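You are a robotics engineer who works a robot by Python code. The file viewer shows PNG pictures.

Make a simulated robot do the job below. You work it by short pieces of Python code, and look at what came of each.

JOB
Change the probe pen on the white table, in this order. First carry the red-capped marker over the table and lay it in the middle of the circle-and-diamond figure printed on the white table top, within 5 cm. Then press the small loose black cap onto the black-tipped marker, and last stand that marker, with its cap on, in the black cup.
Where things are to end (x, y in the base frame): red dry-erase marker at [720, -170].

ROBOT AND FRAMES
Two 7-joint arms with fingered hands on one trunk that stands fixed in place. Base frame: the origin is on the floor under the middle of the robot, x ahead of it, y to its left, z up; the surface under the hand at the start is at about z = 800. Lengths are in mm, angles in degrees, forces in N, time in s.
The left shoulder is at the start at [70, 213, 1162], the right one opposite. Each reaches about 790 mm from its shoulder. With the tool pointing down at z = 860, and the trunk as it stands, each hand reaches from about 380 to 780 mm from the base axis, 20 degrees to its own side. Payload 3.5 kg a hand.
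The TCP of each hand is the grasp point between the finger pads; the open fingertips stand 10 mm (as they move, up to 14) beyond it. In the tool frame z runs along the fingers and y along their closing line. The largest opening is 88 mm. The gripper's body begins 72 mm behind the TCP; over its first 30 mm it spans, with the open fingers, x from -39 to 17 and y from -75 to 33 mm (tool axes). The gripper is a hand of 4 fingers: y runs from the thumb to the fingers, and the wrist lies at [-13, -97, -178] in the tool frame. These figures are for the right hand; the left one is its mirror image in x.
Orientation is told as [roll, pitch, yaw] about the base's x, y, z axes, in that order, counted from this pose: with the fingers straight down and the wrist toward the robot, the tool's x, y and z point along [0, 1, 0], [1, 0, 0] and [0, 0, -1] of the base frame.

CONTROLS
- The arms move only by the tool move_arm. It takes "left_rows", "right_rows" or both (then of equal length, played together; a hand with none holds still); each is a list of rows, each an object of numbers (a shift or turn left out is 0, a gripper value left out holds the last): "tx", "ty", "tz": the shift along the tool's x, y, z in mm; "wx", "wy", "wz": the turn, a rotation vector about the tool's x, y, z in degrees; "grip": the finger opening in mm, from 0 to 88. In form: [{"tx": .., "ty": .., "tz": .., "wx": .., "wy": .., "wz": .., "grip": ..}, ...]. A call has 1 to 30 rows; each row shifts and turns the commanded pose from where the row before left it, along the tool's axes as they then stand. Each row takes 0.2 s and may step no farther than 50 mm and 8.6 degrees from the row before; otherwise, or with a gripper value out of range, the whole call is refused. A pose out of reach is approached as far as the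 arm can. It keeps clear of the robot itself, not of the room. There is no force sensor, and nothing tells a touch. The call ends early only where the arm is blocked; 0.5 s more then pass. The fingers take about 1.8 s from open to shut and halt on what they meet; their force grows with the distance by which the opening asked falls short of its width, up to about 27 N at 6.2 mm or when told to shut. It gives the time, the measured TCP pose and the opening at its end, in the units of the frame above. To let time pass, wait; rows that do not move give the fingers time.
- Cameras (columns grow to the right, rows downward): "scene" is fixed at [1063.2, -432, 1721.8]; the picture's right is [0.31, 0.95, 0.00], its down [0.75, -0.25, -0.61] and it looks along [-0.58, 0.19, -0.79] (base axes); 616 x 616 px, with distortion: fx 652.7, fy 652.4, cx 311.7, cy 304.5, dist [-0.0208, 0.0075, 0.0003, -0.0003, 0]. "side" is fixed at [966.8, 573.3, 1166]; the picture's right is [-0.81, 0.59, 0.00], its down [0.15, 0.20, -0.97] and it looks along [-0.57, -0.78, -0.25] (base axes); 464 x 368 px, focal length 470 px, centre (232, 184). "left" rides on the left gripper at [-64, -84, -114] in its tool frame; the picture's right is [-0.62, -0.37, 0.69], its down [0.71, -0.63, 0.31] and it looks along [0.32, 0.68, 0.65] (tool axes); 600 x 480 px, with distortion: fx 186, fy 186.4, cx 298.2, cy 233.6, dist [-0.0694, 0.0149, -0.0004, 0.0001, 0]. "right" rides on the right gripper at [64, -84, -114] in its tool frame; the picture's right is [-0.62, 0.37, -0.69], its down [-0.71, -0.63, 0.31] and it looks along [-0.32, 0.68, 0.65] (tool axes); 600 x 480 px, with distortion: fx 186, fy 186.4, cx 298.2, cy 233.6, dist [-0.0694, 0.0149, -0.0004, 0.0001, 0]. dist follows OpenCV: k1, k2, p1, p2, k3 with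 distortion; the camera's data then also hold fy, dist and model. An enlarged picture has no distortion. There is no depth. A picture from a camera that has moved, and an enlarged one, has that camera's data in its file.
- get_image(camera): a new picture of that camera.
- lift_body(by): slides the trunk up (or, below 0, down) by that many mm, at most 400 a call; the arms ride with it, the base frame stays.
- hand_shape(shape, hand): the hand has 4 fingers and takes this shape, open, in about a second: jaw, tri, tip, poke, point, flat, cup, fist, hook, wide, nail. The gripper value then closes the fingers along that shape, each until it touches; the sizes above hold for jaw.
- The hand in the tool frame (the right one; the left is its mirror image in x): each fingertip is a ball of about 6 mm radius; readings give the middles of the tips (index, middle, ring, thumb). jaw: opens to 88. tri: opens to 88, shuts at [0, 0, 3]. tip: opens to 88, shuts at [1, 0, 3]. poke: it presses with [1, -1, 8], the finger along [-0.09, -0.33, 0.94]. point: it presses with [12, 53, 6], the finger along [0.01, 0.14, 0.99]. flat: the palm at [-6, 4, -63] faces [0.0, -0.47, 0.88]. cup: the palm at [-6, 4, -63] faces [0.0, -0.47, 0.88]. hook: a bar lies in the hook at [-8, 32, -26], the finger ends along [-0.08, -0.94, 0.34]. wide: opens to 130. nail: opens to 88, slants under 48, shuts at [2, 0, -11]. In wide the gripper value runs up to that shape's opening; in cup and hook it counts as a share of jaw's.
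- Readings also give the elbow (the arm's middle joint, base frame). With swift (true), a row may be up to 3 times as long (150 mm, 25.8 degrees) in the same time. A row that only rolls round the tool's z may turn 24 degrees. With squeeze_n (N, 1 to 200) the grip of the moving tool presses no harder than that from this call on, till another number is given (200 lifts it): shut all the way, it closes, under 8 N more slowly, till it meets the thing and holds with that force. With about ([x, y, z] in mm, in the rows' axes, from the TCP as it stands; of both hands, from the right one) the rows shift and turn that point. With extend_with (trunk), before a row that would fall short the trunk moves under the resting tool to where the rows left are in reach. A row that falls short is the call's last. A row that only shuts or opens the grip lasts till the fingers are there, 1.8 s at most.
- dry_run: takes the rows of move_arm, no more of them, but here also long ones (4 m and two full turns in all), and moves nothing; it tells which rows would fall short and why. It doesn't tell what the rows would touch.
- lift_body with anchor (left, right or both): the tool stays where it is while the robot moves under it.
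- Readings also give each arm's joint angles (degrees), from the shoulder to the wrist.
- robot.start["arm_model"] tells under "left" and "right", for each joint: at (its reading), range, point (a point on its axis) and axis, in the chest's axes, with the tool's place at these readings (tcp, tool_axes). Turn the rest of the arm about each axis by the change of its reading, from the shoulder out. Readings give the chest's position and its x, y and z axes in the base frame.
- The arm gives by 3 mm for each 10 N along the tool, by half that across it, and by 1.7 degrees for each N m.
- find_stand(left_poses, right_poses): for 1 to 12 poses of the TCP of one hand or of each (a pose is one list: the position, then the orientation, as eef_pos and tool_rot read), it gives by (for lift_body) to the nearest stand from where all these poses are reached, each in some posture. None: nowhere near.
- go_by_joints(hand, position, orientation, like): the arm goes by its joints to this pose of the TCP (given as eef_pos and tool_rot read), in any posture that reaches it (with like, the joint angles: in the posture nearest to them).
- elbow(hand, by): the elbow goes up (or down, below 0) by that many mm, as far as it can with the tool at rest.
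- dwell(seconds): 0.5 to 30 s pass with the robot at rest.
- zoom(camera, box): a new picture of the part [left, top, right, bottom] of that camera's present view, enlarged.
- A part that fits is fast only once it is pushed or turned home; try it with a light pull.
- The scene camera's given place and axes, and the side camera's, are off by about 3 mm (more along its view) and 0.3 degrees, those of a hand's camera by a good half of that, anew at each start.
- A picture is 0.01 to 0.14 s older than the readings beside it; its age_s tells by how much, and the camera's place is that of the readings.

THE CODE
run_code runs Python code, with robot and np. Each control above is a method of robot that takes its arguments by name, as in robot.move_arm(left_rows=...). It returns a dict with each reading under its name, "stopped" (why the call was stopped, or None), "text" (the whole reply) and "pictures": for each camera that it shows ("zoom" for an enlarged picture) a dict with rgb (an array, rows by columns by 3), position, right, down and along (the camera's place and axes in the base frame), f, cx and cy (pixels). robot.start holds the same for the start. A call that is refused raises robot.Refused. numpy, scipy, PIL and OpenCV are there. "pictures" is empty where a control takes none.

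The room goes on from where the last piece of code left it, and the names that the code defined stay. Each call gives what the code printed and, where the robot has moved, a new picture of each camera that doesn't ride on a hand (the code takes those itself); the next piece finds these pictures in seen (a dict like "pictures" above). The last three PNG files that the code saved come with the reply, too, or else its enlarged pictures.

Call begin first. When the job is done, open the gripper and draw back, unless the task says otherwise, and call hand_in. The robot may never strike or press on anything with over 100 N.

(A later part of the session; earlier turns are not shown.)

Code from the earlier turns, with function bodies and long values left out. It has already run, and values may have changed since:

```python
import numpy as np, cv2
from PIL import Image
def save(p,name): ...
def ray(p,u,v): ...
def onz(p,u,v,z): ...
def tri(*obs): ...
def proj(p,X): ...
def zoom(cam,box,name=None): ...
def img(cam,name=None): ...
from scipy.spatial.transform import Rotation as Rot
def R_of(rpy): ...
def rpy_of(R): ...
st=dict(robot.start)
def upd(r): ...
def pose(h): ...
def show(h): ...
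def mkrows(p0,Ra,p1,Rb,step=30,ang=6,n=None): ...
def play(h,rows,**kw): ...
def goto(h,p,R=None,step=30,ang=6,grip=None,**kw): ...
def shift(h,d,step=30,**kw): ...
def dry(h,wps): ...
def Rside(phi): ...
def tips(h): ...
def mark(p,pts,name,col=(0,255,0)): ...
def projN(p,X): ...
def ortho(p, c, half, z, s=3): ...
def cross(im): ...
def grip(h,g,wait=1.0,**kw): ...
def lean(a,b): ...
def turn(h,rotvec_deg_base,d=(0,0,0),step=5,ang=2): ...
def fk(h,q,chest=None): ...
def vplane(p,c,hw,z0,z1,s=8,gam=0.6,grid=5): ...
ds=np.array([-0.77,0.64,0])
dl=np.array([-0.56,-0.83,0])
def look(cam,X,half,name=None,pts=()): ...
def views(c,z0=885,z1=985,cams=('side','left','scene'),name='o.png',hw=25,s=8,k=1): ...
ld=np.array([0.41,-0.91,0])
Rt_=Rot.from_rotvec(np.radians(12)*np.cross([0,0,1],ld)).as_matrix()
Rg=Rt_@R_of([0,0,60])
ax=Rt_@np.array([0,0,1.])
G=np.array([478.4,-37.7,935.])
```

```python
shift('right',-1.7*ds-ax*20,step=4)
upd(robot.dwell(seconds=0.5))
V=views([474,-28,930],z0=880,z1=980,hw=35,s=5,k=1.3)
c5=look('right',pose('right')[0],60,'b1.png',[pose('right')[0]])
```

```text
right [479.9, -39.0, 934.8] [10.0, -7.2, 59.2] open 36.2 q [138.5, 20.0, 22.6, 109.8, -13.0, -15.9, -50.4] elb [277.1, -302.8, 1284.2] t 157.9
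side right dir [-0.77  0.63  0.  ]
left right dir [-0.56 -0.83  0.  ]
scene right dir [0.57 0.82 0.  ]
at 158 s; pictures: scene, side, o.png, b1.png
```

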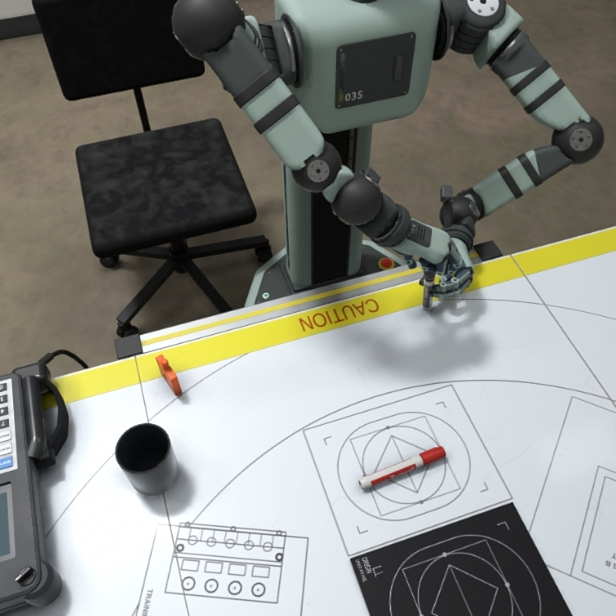

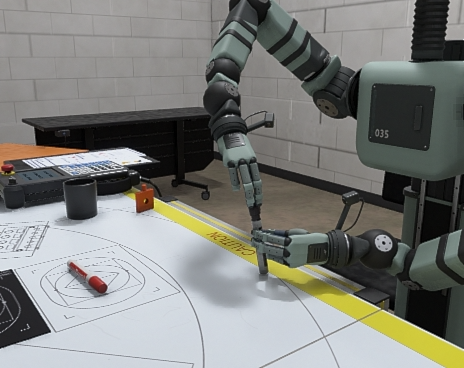

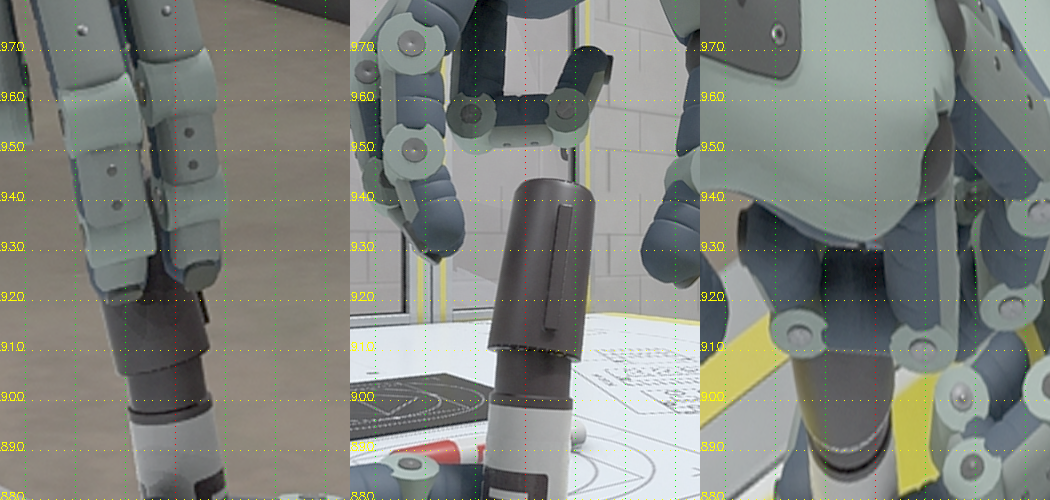

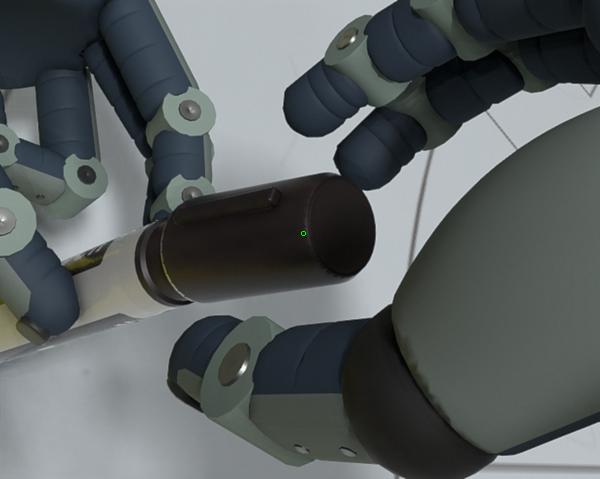

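```python
grip('right',24,wait=0.7,squeeze_n=5)
grip('right',0,squeeze_n=7,wait=2.5)
V=views([474,-28,930],z0=880,z1=980,hw=35,s=5,k=1.3)
c5=look('right',pose('right')[0],60,'b1.png',[pose('right')[0]])
```

```text
right [480.1, -38.7, 935.2] [10.0, -7.2, 59.2] open 25.7 q [138.5, 20.0, 22.6, 109.7, -13.0, -16.0, -50.4] elb [277.1, -302.8, 1284.2] t 160.2
[[7.0, 18.2, 2.8], [-6.9, 17.4, 3.1], [-20.9, -5.9, -46.5], [-0.2, -19.1, 1.4]]
right [478.8, -37.5, 934.8] [10.0, -7.2, 59.2] open 14.1 q [138.5, 20.0, 22.6, 109.7, -13.0, -16.0, -50.4] elb [277.1, -302.8, 1284.2] t 163.8
[[7.2, 10.5, 3.4], [-7.0, 12.4, 3.4], [-20.9, -3.2, -54.1], [0.5, -12.6, 1.8]]
side right dir [-0.77  0.63  0.  ]
left right dir [-0.56 -0.83  0.  ]
scene right dir [0.57 0.82 0.  ]
at 164 s; pictures: scene, side, o.png, b1.png
```

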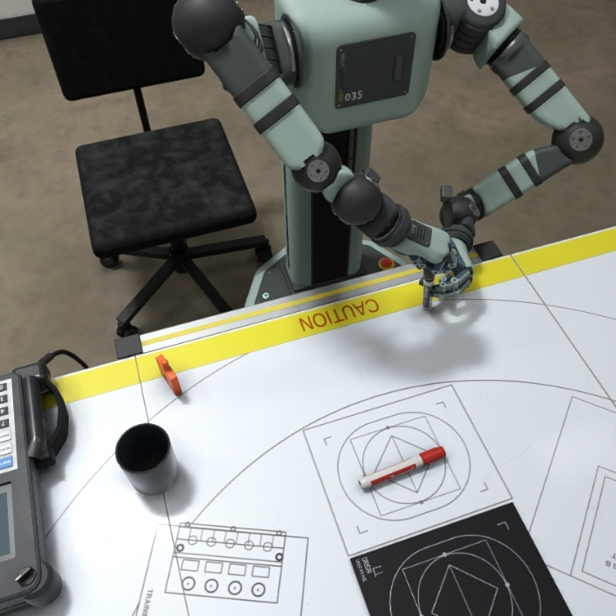

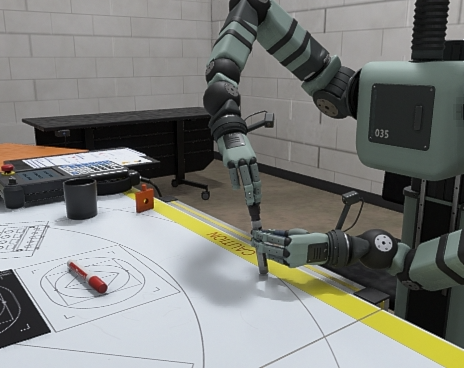

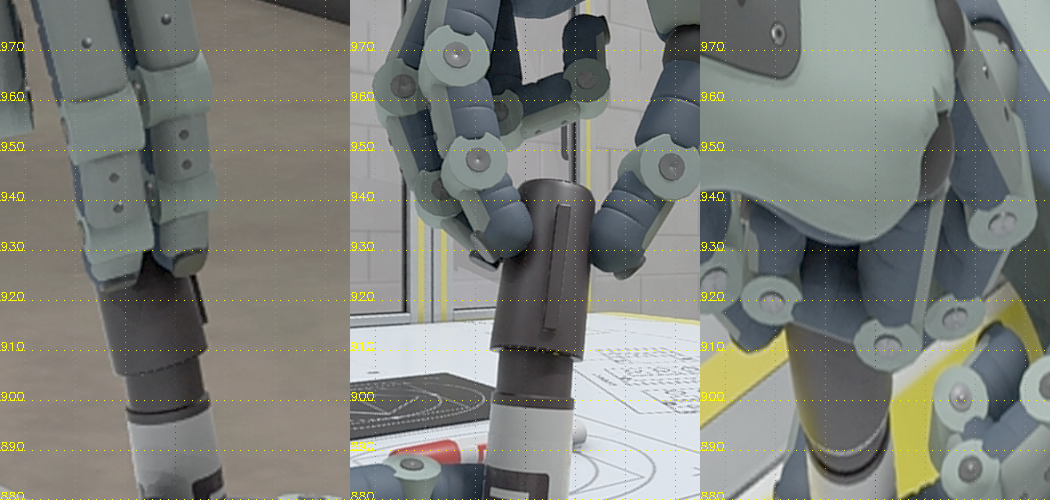

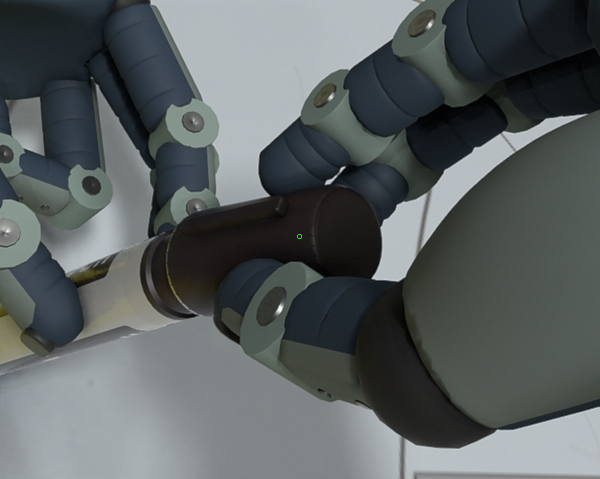

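```python
def both(dL,dR,n):
    pl,Rl=pose('left');pr,Rr=pose('right')
    r=upd(robot.move_arm(left_rows=mkrows(pl,Rl,pl+np.array(dL,float),Rl,n=n),right_rows=mkrows(pr,Rr,pr+np.array(dR,float),Rr,n=n)))
    show('left');show('right');return r
both([0,0,2],[0,0,2],2)
turn('right',-12*np.cross([0,0,1],ld),[-7,12.8,0],step=1.5,ang=1.3)
upd(robot.dwell(seconds=0.5));print(st['left_fingertips'],st['right_fingertips'])
V=views([472,-27,930],z0=785,z1=965,hw=35,s=5,k=1.6)
```

```text
left [472.2, -22.7, 872.4] [-90.9, -2.6, 20.5] open 10.0 q [61.3, 31.5, 57.1, 112.4, -70.0, 28.8, -50.6] elb [295.4, 346.9, 951.1] t 164.6
right [478.8, -39.2, 937.0] [10.0, -7.2, 59.2] open 14.1 q [138.7, 19.9, 22.7, 109.7, -12.9, -16.1, -50.2] elb [273.6, -304.0, 1286.2] t 164.6
right [471.6, -24.9, 937.7] [0.2, -0.3, 59.8] open 14.0 q [144.6, 10.5, 24.6, 112.7, -5.7, -11.4, -47.3] elb [261.0, -254.4, 1315.9] t 166.8
[[-7.3, 12.0, 3.8], [7.9, 11.0, 3.3], [21.2, -3.7, -55.4], [0.1, -11.8, 2.7]] [[6.9, 10.2, 2.6], [-7.0, 12.4, 3.4], [-20.9, -3.2, -54.1], [0.5, -12.6, 1.8]]
side right dir [-0.77  0.64  0.  ]
left right dir [-0.56 -0.83  0.  ]
scene right dir [0.57 0.82 0.  ]
at 167 s; pictures: scene, side, o.png
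```

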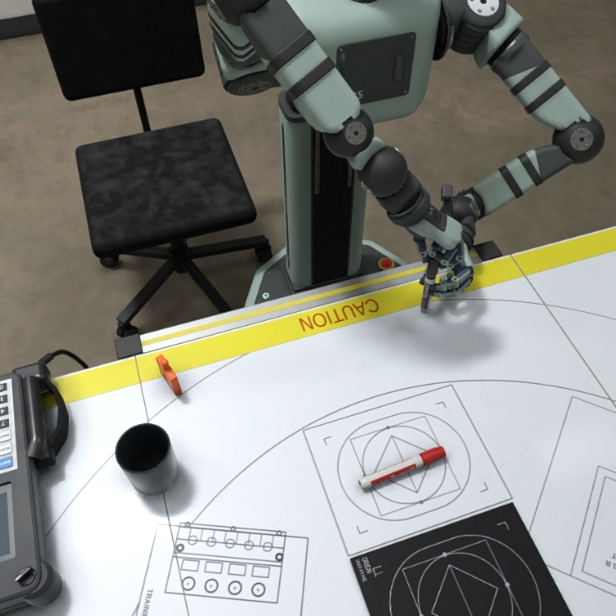

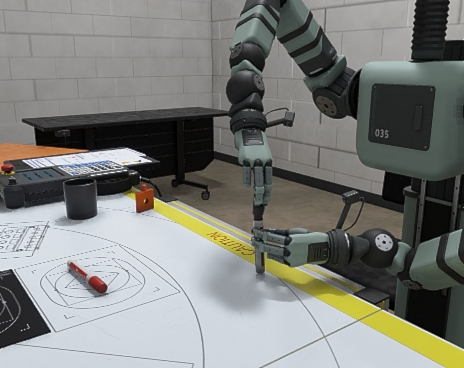

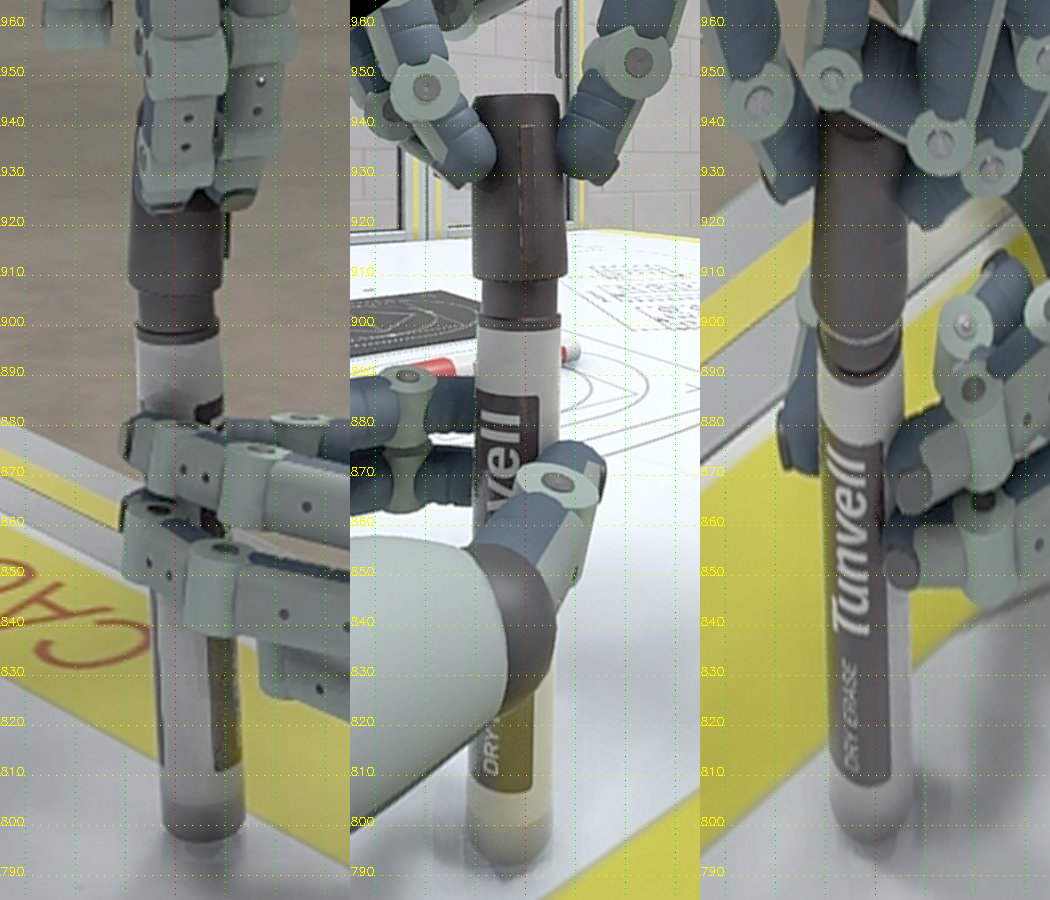

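```python
shift('right',7*ds-2*dl,step=1.2)
upd(robot.dwell(seconds=0.7))
V=views([472,-27,930],z0=785,z1=965,hw=30,s=4,k=1.6,name='o1.png')
shift('right',-2.5*ds+0.7*dl,step=1.2)
upd(robot.dwell(seconds=0.5));print(st['left_fingertips'],st['right_fingertips'])
V=views([472,-27,930],z0=785,z1=965,hw=35,s=5,k=1.6)
```

```text
right [468.1, -19.5, 935.9] [0.2, -0.3, 59.7] open 14.0 q [144.7, 9.8, 25.3, 113.3, -5.4, -10.5, -46.5] elb [258.2, -251.6, 1313.0] t 169.1
side right dir [-0.77  0.64  0.  ]
left right dir [-0.56 -0.83  0.  ]
scene right dir [0.57 0.82 0.  ]
right [469.9, -21.9, 937.6] [0.2, -0.3, 59.8] open 14.0 q [144.8, 10.1, 25.0, 113.1, -5.5, -10.9, -46.7] elb [258.4, -254.4, 1316.2] t 170.8
[[-7.3, 12.0, 3.8], [7.9, 11.0, 3.3], [21.2, -3.7, -55.4], [0.1, -11.8, 2.7]] [[6.9, 10.2, 2.6], [-7.0, 12.4, 3.4], [-20.9, -3.2, -54.1], [0.5, -12.6, 1.8]]
side right dir [-0.77  0.64  0.  ]
left right dir [-0.56 -0.83  0.  ]
scene right dir [0.57 0.82 0.  ]
at 171 s; pictures: scene, side, o1.png, o.png
```

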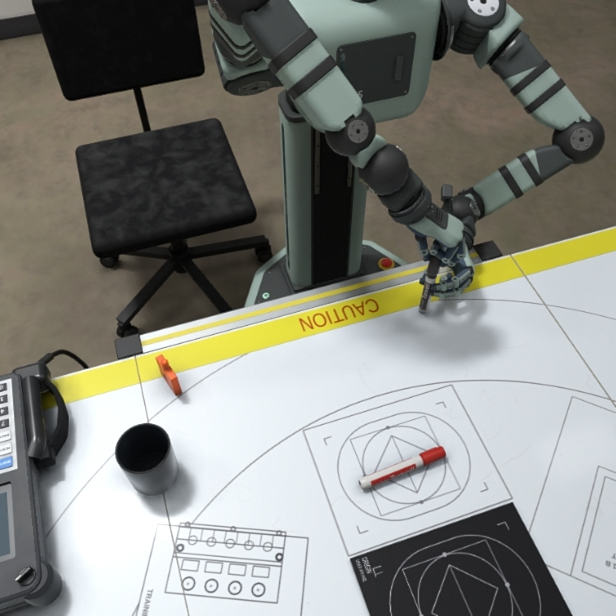

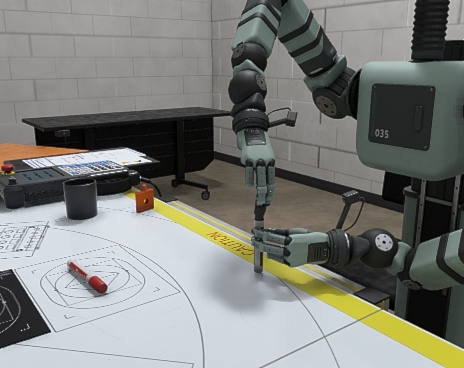

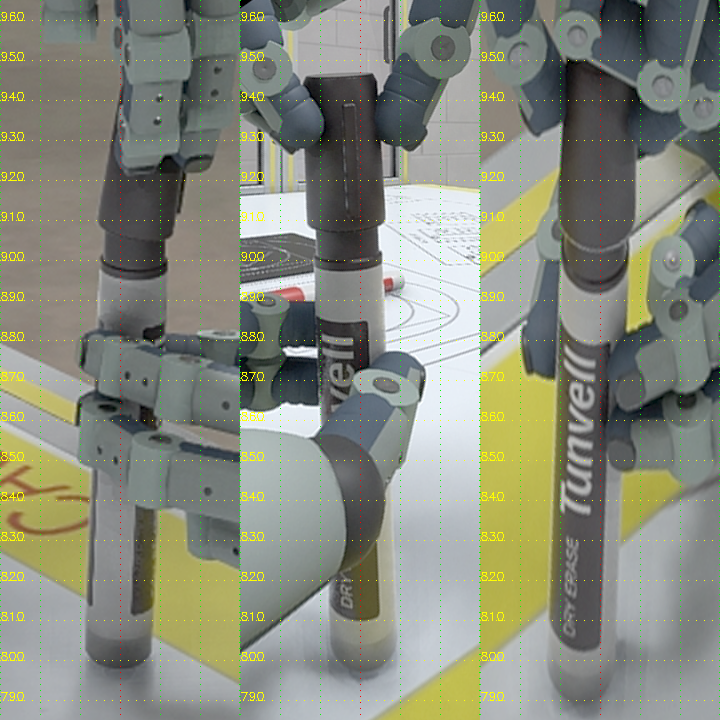

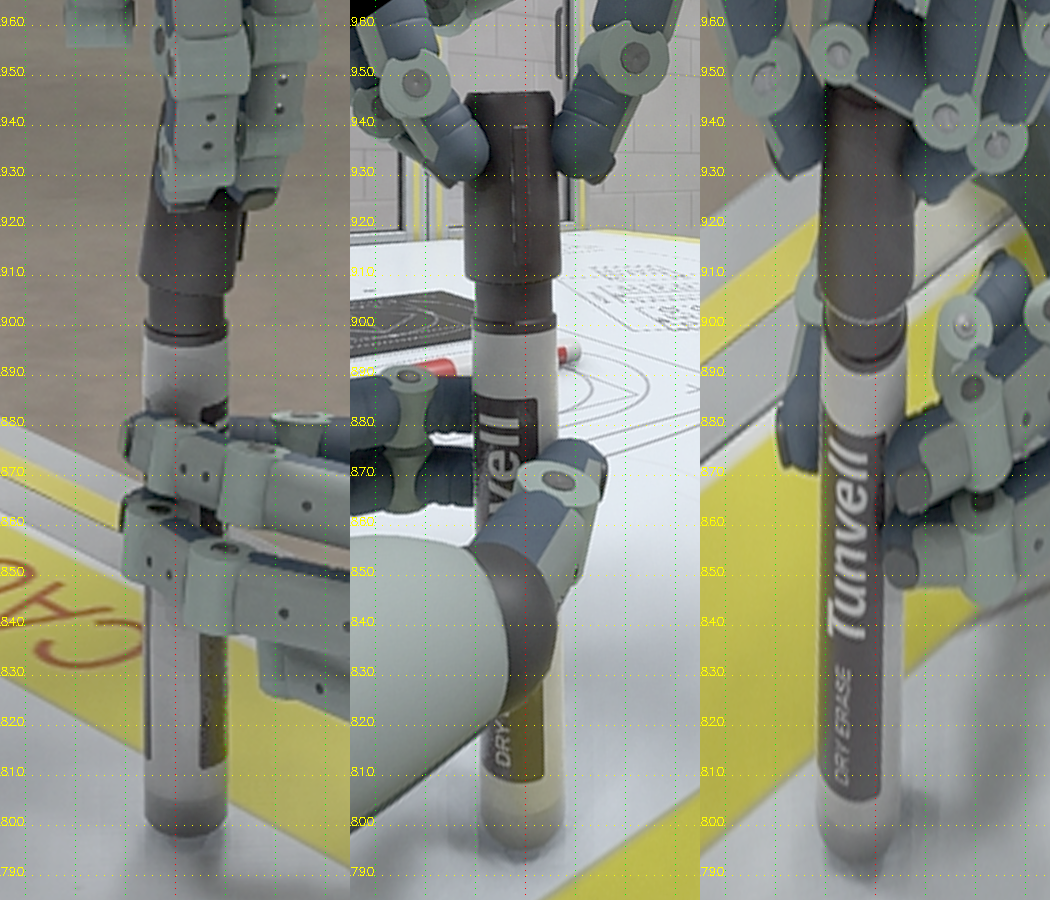

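```python
both([0,0,-3.5],[0,0,-3],3)
shift('right',-2.6*ds+0.6*dl,step=1.0)
upd(robot.dwell(seconds=0.5));print(st['left_fingertips'],st['right_fingertips'])
V=views([472,-27,930],z0=785,z1=965,hw=35,s=5,k=1.6)
```

```text
left [473.0, -21.9, 870.8] [-91.2, -2.6, 20.5] open 10.6 q [61.0, 31.3, 57.0, 111.5, -70.1, 28.3, -50.1] elb [297.9, 345.5, 947.5] t 172.3
right [470.1, -21.3, 934.9] [0.2, -0.3, 59.8] open 14.0 q [144.3, 9.9, 25.0, 113.0, -5.6, -10.5, -46.8] elb [263.7, -250.9, 1311.9] t 172.3
right [470.6, -24.5, 933.8] [0.2, -0.3, 59.8] open 14.0 q [144.1, 10.1, 24.7, 112.8, -5.7, -10.7, -47.2] elb [262.3, -253.3, 1313.3] t 173.3
[[-6.2, 12.4, 2.9], [7.9, 11.0, 3.3], [21.2, -3.7, -55.4], [-1.1, -12.0, 3.2]] [[6.9, 10.2, 2.6], [-7.0, 12.4, 3.4], [-20.9, -3.2, -54.1], [0.5, -12.6, 1.8]]
side right dir [-0.77  0.64  0.  ]
left right dir [-0.56 -0.83  0.  ]
scene right dir [0.57 0.82 0.  ]
at 174 s; pictures: scene, side, o.png
```

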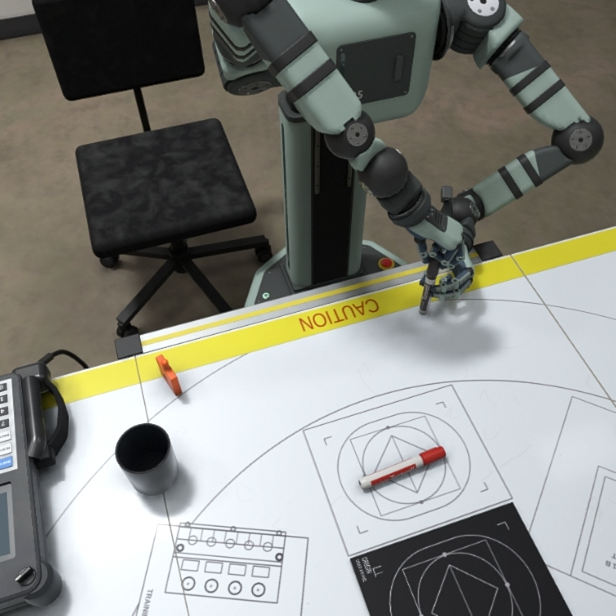

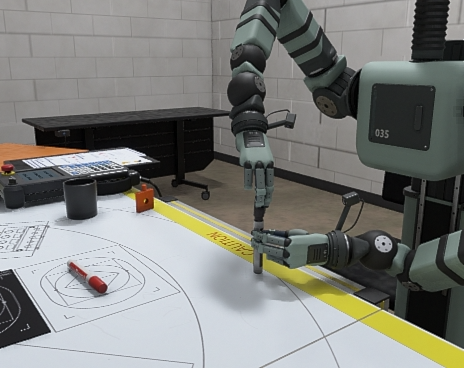

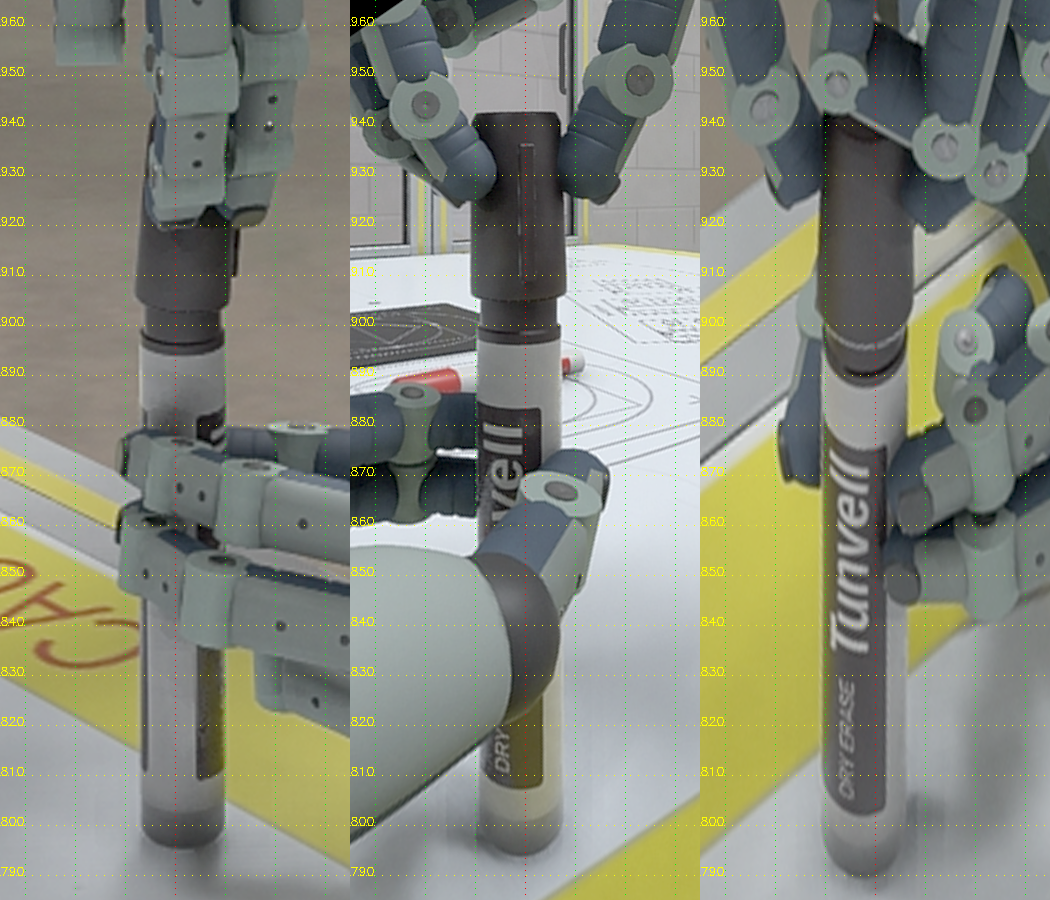

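```python
shift('right',-1.2*ds+0.3*dl+[0,0,-1],step=1.0)
shift('right',[0,0,-5],step=1.0)
upd(robot.dwell(seconds=0.5));print(st['left_fingertips'],st['right_fingertips'])
V=views([472,-27,930],z0=860,z1=960)
```

```text
right [470.5, -24.3, 931.4] [0.2, -0.3, 59.8] open 14.0 q [144.0, 10.1, 24.6, 112.8, -5.8, -10.5, -47.3] elb [264.9, -251.9, 1311.1] t 174.8
right [470.1, -24.3, 929.6] [0.2, -0.3, 59.7] open 14.0 q [143.4, 10.0, 24.5, 112.9, -5.9, -9.9, -47.6] elb [267.7, -252.4, 1307.8] t 176.0
[[-6.2, 12.4, 2.9], [7.9, 11.0, 3.3], [21.2, -3.7, -55.4], [-0.1, -12.2, 2.7]] [[6.9, 10.2, 2.6], [-7.0, 12.4, 3.4], [-20.9, -3.2, -54.1], [0.5, -12.6, 1.8]]
side right dir [-0.77  0.64  0.  ]
left right dir [-0.56 -0.83  0.  ]
scene right dir [0.57 0.82 0.  ]
at 177 s; pictures: scene, side, o.png
```

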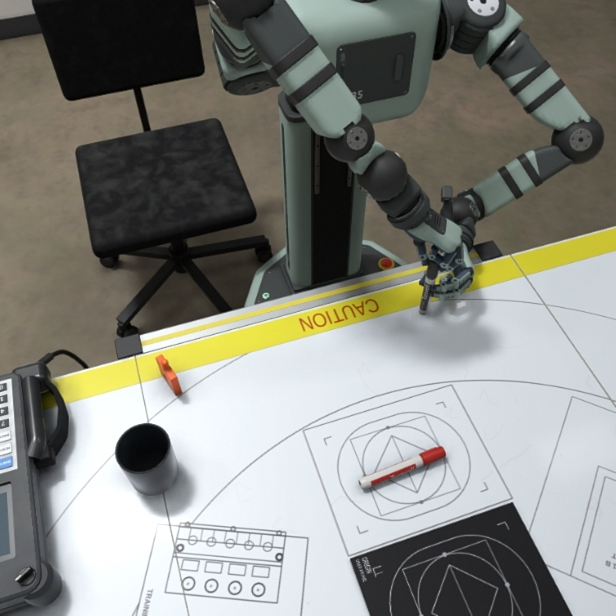

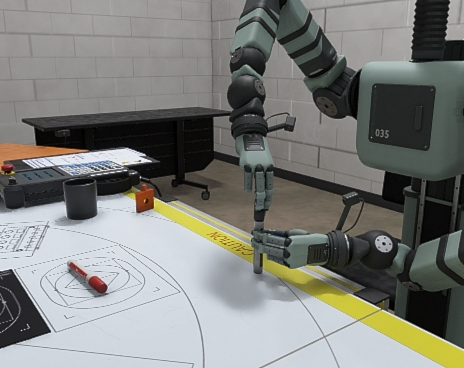

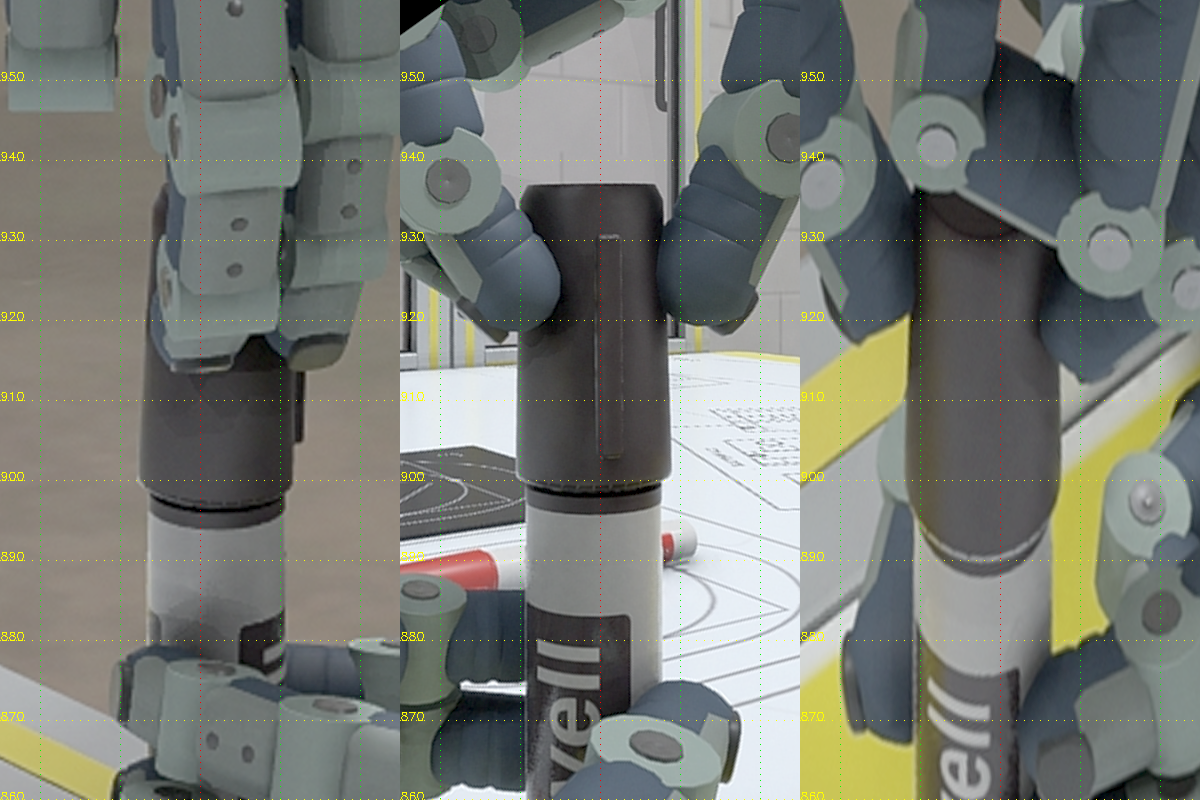

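```python
shift('right',-0.4*ds+[0,0,-5],step=1.0)
upd(robot.dwell(seconds=0.5));print(st['left_fingertips'],st['right_fingertips'])
V=views([472,-27,930],z0=860,z1=960)
g1=look('left',[472,-26,900],18,'b1.png')
```

```text
right [472.5, -23.2, 925.9] [0.2, -0.4, 59.8] open 14.1 q [142.8, 9.9, 24.4, 112.6, -6.0, -9.7, -47.8] elb [267.6, -253.3, 1308.8] t 178.0
[[-6.2, 12.4, 2.9], [7.9, 11.0, 3.3], [21.2, -3.7, -55.4], [-0.1, -12.2, 2.7]] [[6.9, 10.2, 2.6], [-7.0, 12.4, 3.4], [-20.9, -3.2, -54.1], [0.5, -12.6, 1.8]]
side right dir [-0.77  0.64  0.  ]
left right dir [-0.56 -0.83  0.  ]
scene right dir [0.57 0.82 0.  ]
at 179 s; pictures: scene, side, o.png, b1.png
```

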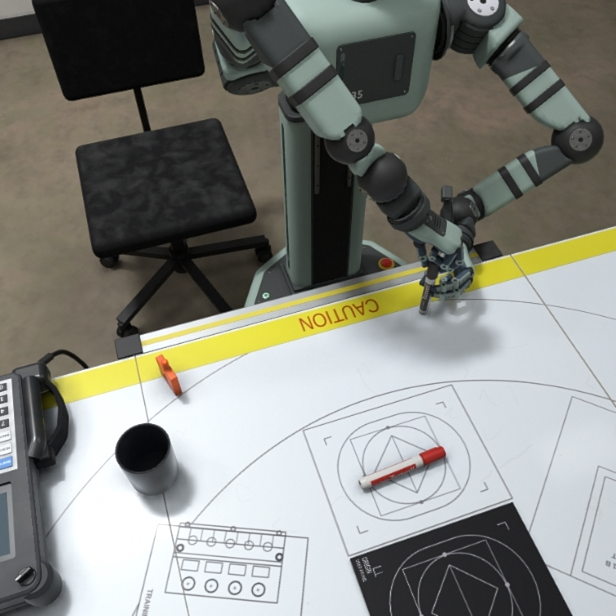

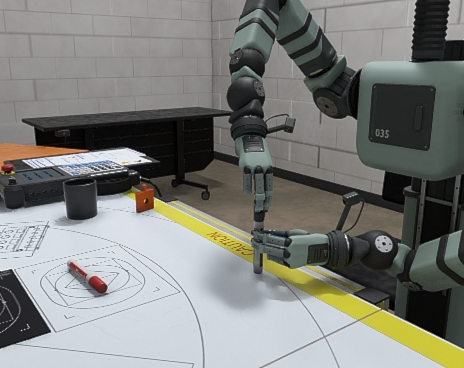

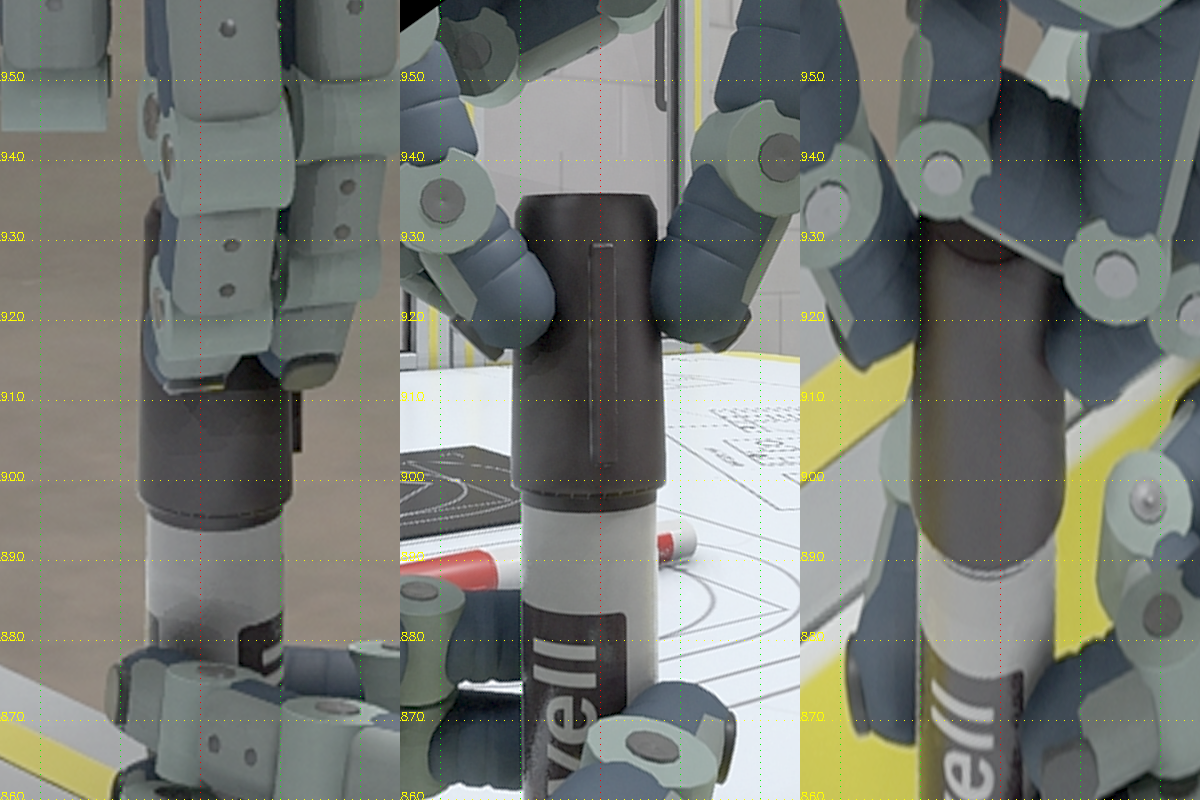

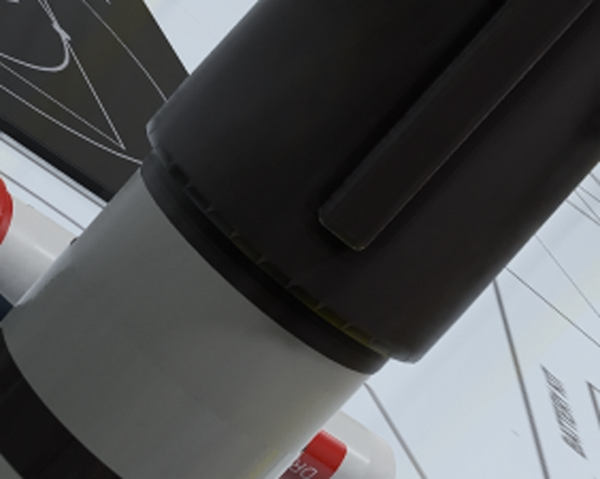

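```python
shift('right',[0,0,-4],step=1.0)
upd(robot.dwell(seconds=0.5));show('right');print(st['left_fingertips'],st['right_fingertips'])
V=views([472,-27,930],z0=860,z1=960,cams=('side','left'),name='o1.png')
shift('right',[0,0,8],step=1.0)
upd(robot.dwell(seconds=0.5));show('right');show('left');print(st['left_fingertips'],st['right_fingertips'])
V=views([472,-27,930],z0=860,z1=960,cams=('side','left'))
```

```text
right [473.0, -24.2, 922.7] [0.1, -0.5, 59.8] open 14.2 q [142.4, 9.9, 24.2, 112.7, -6.2, -9.2, -48.1] elb [269.7, -252.8, 1305.4] t 179.6
right [473.1, -24.2, 922.5] [0.1, -0.5, 59.8] open 14.2 q [142.4, 9.9, 24.2, 112.7, -6.2, -9.2, -48.1] elb [269.7, -252.8, 1305.4] t 180.1
[[-6.8, 12.6, 4.0], [7.9, 11.0, 3.3], [21.2, -3.7, -55.4], [-0.1, -12.2, 2.7]] [[6.9, 10.2, 2.6], [-8.0, 12.1, 2.7], [-21.0, -2.8, -55.2], [0.5, -12.6, 1.8]]
side right dir [-0.77  0.64  0.  ]
left right dir [-0.55 -0.83  0.  ]
right [471.2, -24.9, 924.9] [0.2, -0.3, 59.8] open 13.4 q [143.1, 10.1, 24.2, 112.8, -6.0, -9.8, -47.9] elb [266.2, -250.9, 1310.8] t 181.9
right [471.3, -25.0, 925.0] [0.2, -0.3, 59.8] open 13.4 q [143.1, 10.1, 24.2, 112.8, -6.1, -9.8, -47.9] elb [266.2, -250.9, 1310.8] t 182.4
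left [472.4, -22.7, 871.1] [-91.1, -2.6, 20.5] open 8.5 q [60.9, 31.3, 57.0, 111.6, -70.2, 28.3, -50.2] elb [293.4, 344.6, 947.3] t 182.4
[[-6.8, 12.6, 4.0], [7.2, 12.2, 3.5], [21.2, -3.7, -55.4], [-0.1, -12.2, 2.7]] [[6.9, 10.2, 2.6], [-8.0, 12.1, 2.7], [-21.0, -2.8, -55.2], [0.5, -12.6, 1.8]]
side right dir [-0.77  0.64  0.  ]
left right dir [-0.55 -0.83  0.  ]
at 182 s; pictures: scene, side, o1.png, o.png
```

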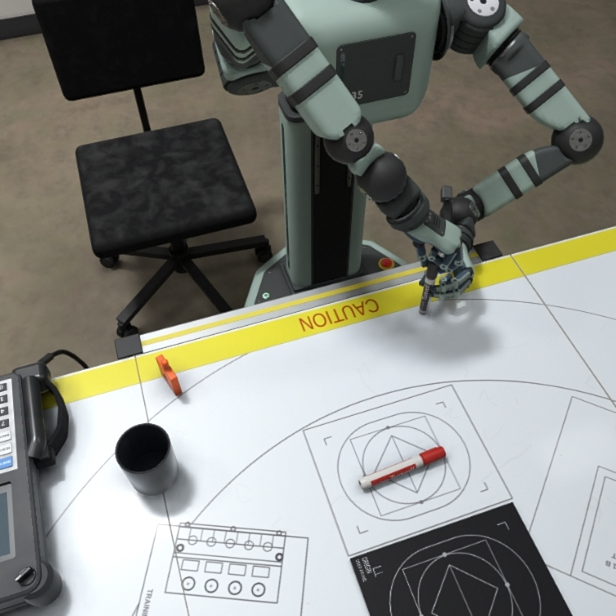

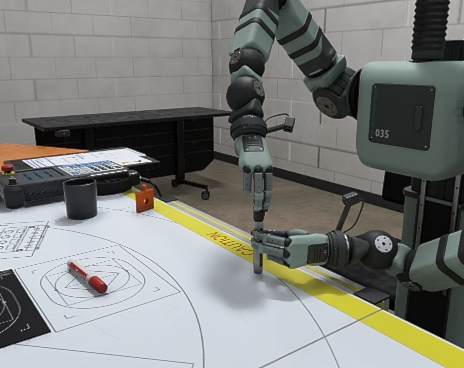

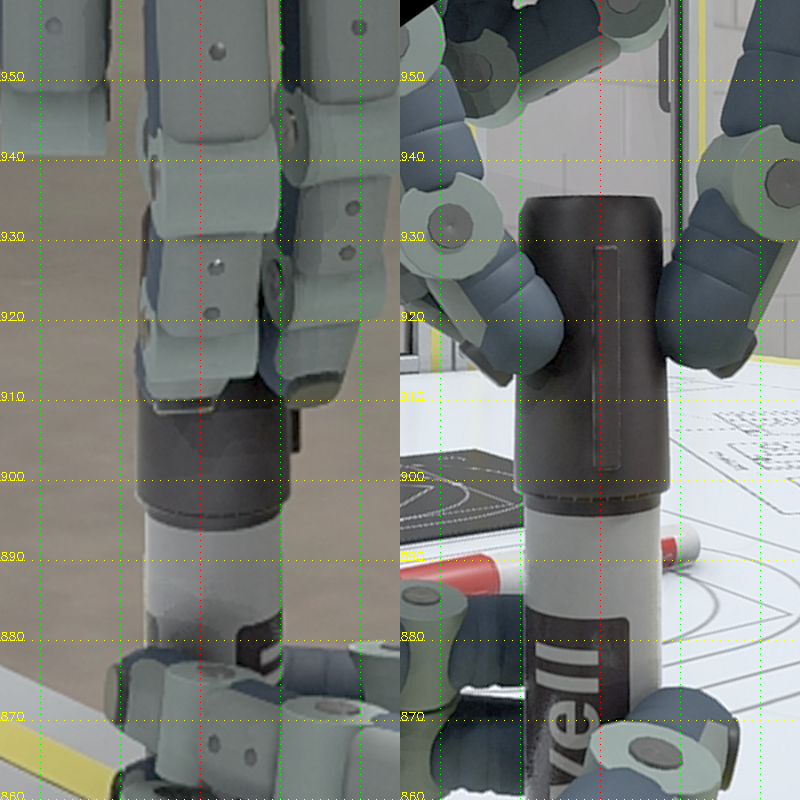

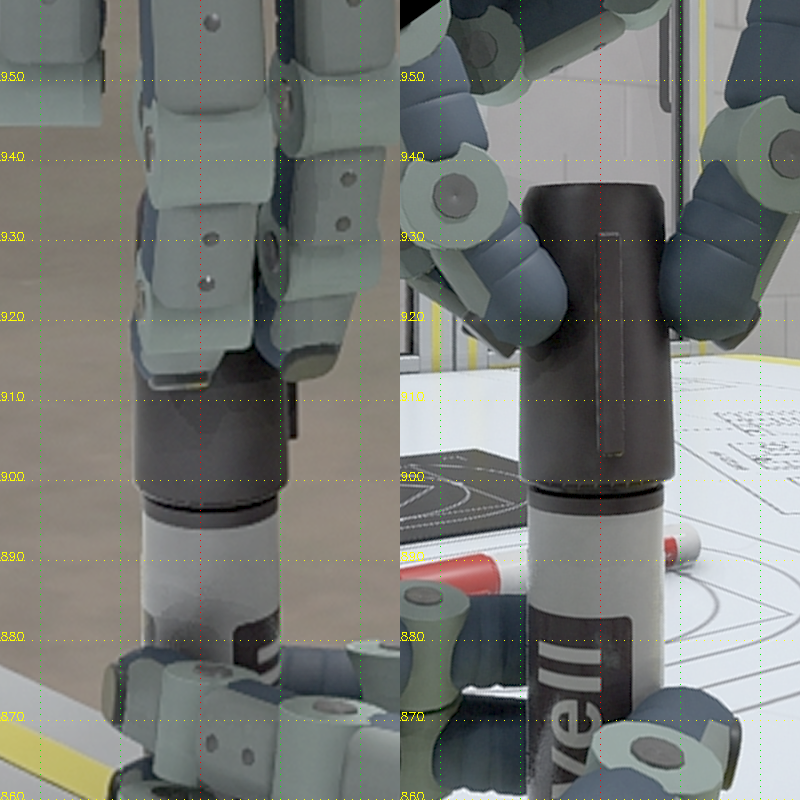

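```python
shift('right',[0,0,4],step=1.0)
upd(robot.dwell(seconds=0.5));show('right');show('left');print(st['left_fingertips'],st['right_fingertips'])
V=views([472,-27,930],z0=860,z1=960,cams=('side','left'))
```

```text
right [472.2, -24.0, 932.0] [0.2, -0.3, 59.8] open 13.4 q [143.7, 10.1, 24.4, 112.6, -5.9, -10.5, -47.5] elb [265.0, -253.2, 1310.5] t 183.5
right [472.0, -23.5, 931.6] [0.2, -0.3, 59.8] open 13.4 q [143.7, 10.0, 24.5, 112.6, -5.9, -10.4, -47.4] elb [267.1, -253.6, 1309.0] t 184.0
left [472.5, -22.5, 871.0] [-91.1, -2.6, 20.5] open 8.5 q [60.9, 31.3, 57.0, 111.6, -70.2, 28.3, -50.2] elb [293.4, 344.6, 947.3] t 184.0
[[-6.8, 12.6, 4.0], [6.8, 11.9, 3.4], [21.2, -3.7, -55.4], [-0.1, -12.2, 2.7]] [[6.9, 10.2, 2.6], [-8.0, 12.1, 2.7], [-21.0, -2.8, -55.2], [0.5, -12.6, 1.8]]
side right dir [-0.77  0.64  0.  ]
left right dir [-0.55 -0.83  0.  ]
at 184 s; pictures: scene, side, o.png
```

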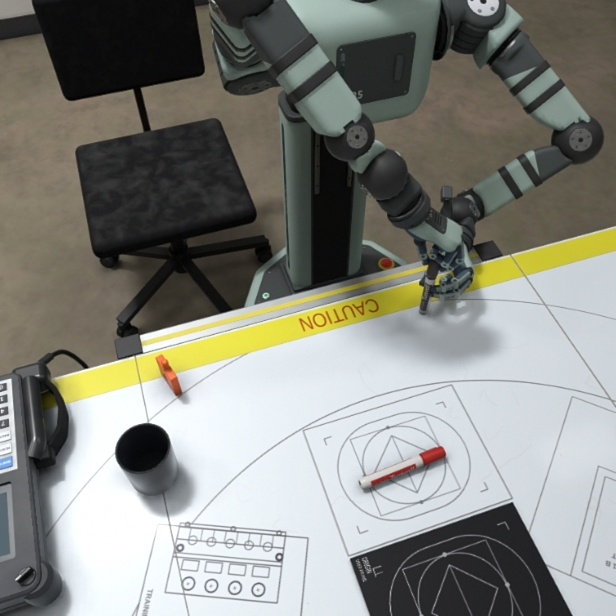

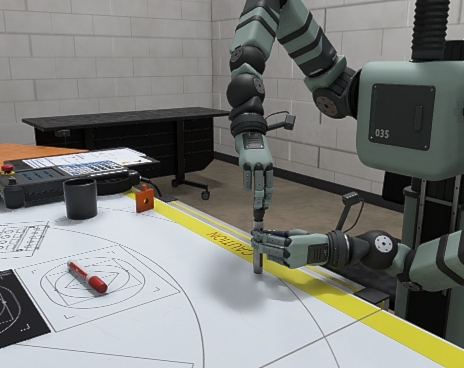

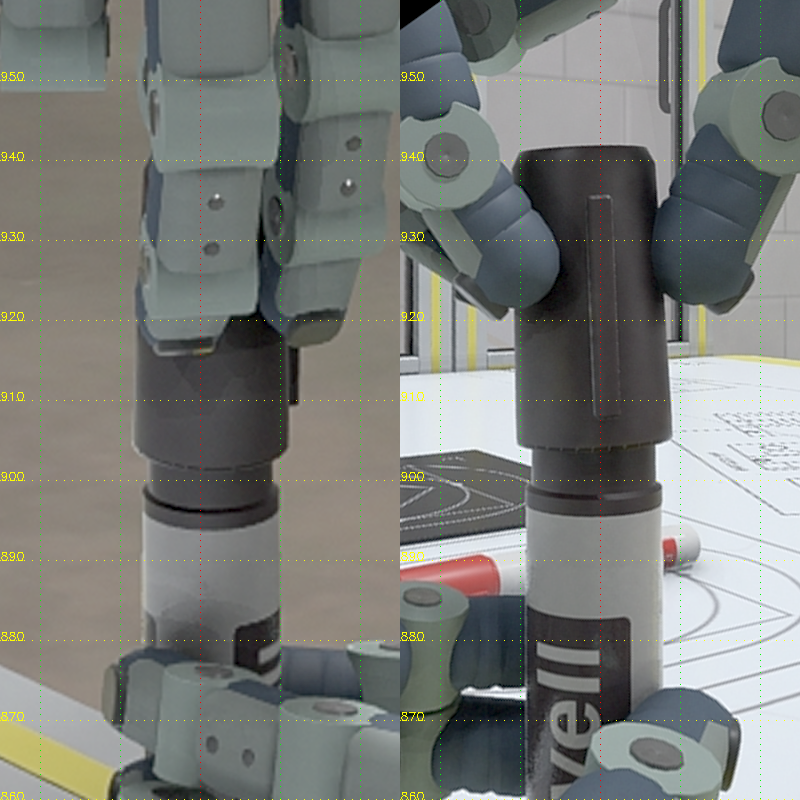

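```python
shift('right',[0,0,-7],step=1.0)
grip('right',22,wait=0.7);grip('right',38,wait=1.0)
shift('right',[0,0,40],step=5)
shift('right',[0,0,60],step=15)
upd(robot.hand_shape(shape='poke',hand='right'));upd(robot.dwell(seconds=1));show('right');print(st['right_fingertips'])
V=views([472,-27,930],z0=785,z1=965,hw=35,s=5,k=1.6)
g1=look('left',pose('right')[0]+[0,0,20],130,'b1.png',tips('right'))
```

```text
right [471.6, -25.3, 925.5] [0.2, -0.3, 59.8] open 13.3 q [142.8, 9.9, 24.2, 112.7, -6.1, -9.6, -47.9] elb [268.4, -251.8, 1306.9] t 185.9
right [471.7, -25.2, 925.0] [0.2, -0.3, 59.8] open 22.6 q [142.7, 9.9, 24.2, 112.7, -6.1, -9.6, -47.9] elb [268.4, -251.8, 1306.9] t 188.1
[[6.9, 16.9, 3.1], [-6.7, 16.7, 3.0], [-21.0, -6.1, -46.3], [-0.4, -17.3, 2.5]]
right [471.7, -25.2, 925.0] [0.2, -0.3, 59.8] open 37.7 q [142.7, 9.9, 24.2, 112.7, -6.1, -9.6, -47.9] elb [268.4, -251.8, 1306.9] t 189.9
[[7.6, 25.3, 3.1], [-7.2, 24.7, 2.8], [-21.0, -6.1, -46.3], [0.2, -26.3, 2.3]]
right [472.4, -24.8, 964.4] [0.2, -0.3, 59.7] open 37.7 q [148.0, 10.9, 25.2, 111.9, -5.4, -15.2, -45.3] elb [248.5, -256.9, 1324.4] t 191.9
right [471.1, -26.3, 1024.3] [0.1, -0.4, 59.7] open 37.7 q [154.9, 12.2, 26.8, 108.8, -4.5, -24.7, -41.6] elb [216.9, -263.1, 1343.0] t 193.3
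right [471.0, -25.9, 1024.5] [0.1, -0.3, 59.8] open 0.1 q [154.9, 12.2, 26.8, 108.7, -4.5, -24.8, -41.6] elb [216.0, -264.5, 1344.0] t 195.9
[[2.1, -1.0, 2.9], [-6.8, -3.1, -40.4], [-20.7, -5.3, -47.0], [4.9, -3.0, -34.9]]
side right dir [-0.77  0.64  0.  ]
left right dir [-0.55 -0.83  0.  ]
scene right dir [0.57 0.82 0.  ]
at 196 s; pictures: scene, side, o.png, b1.png
```

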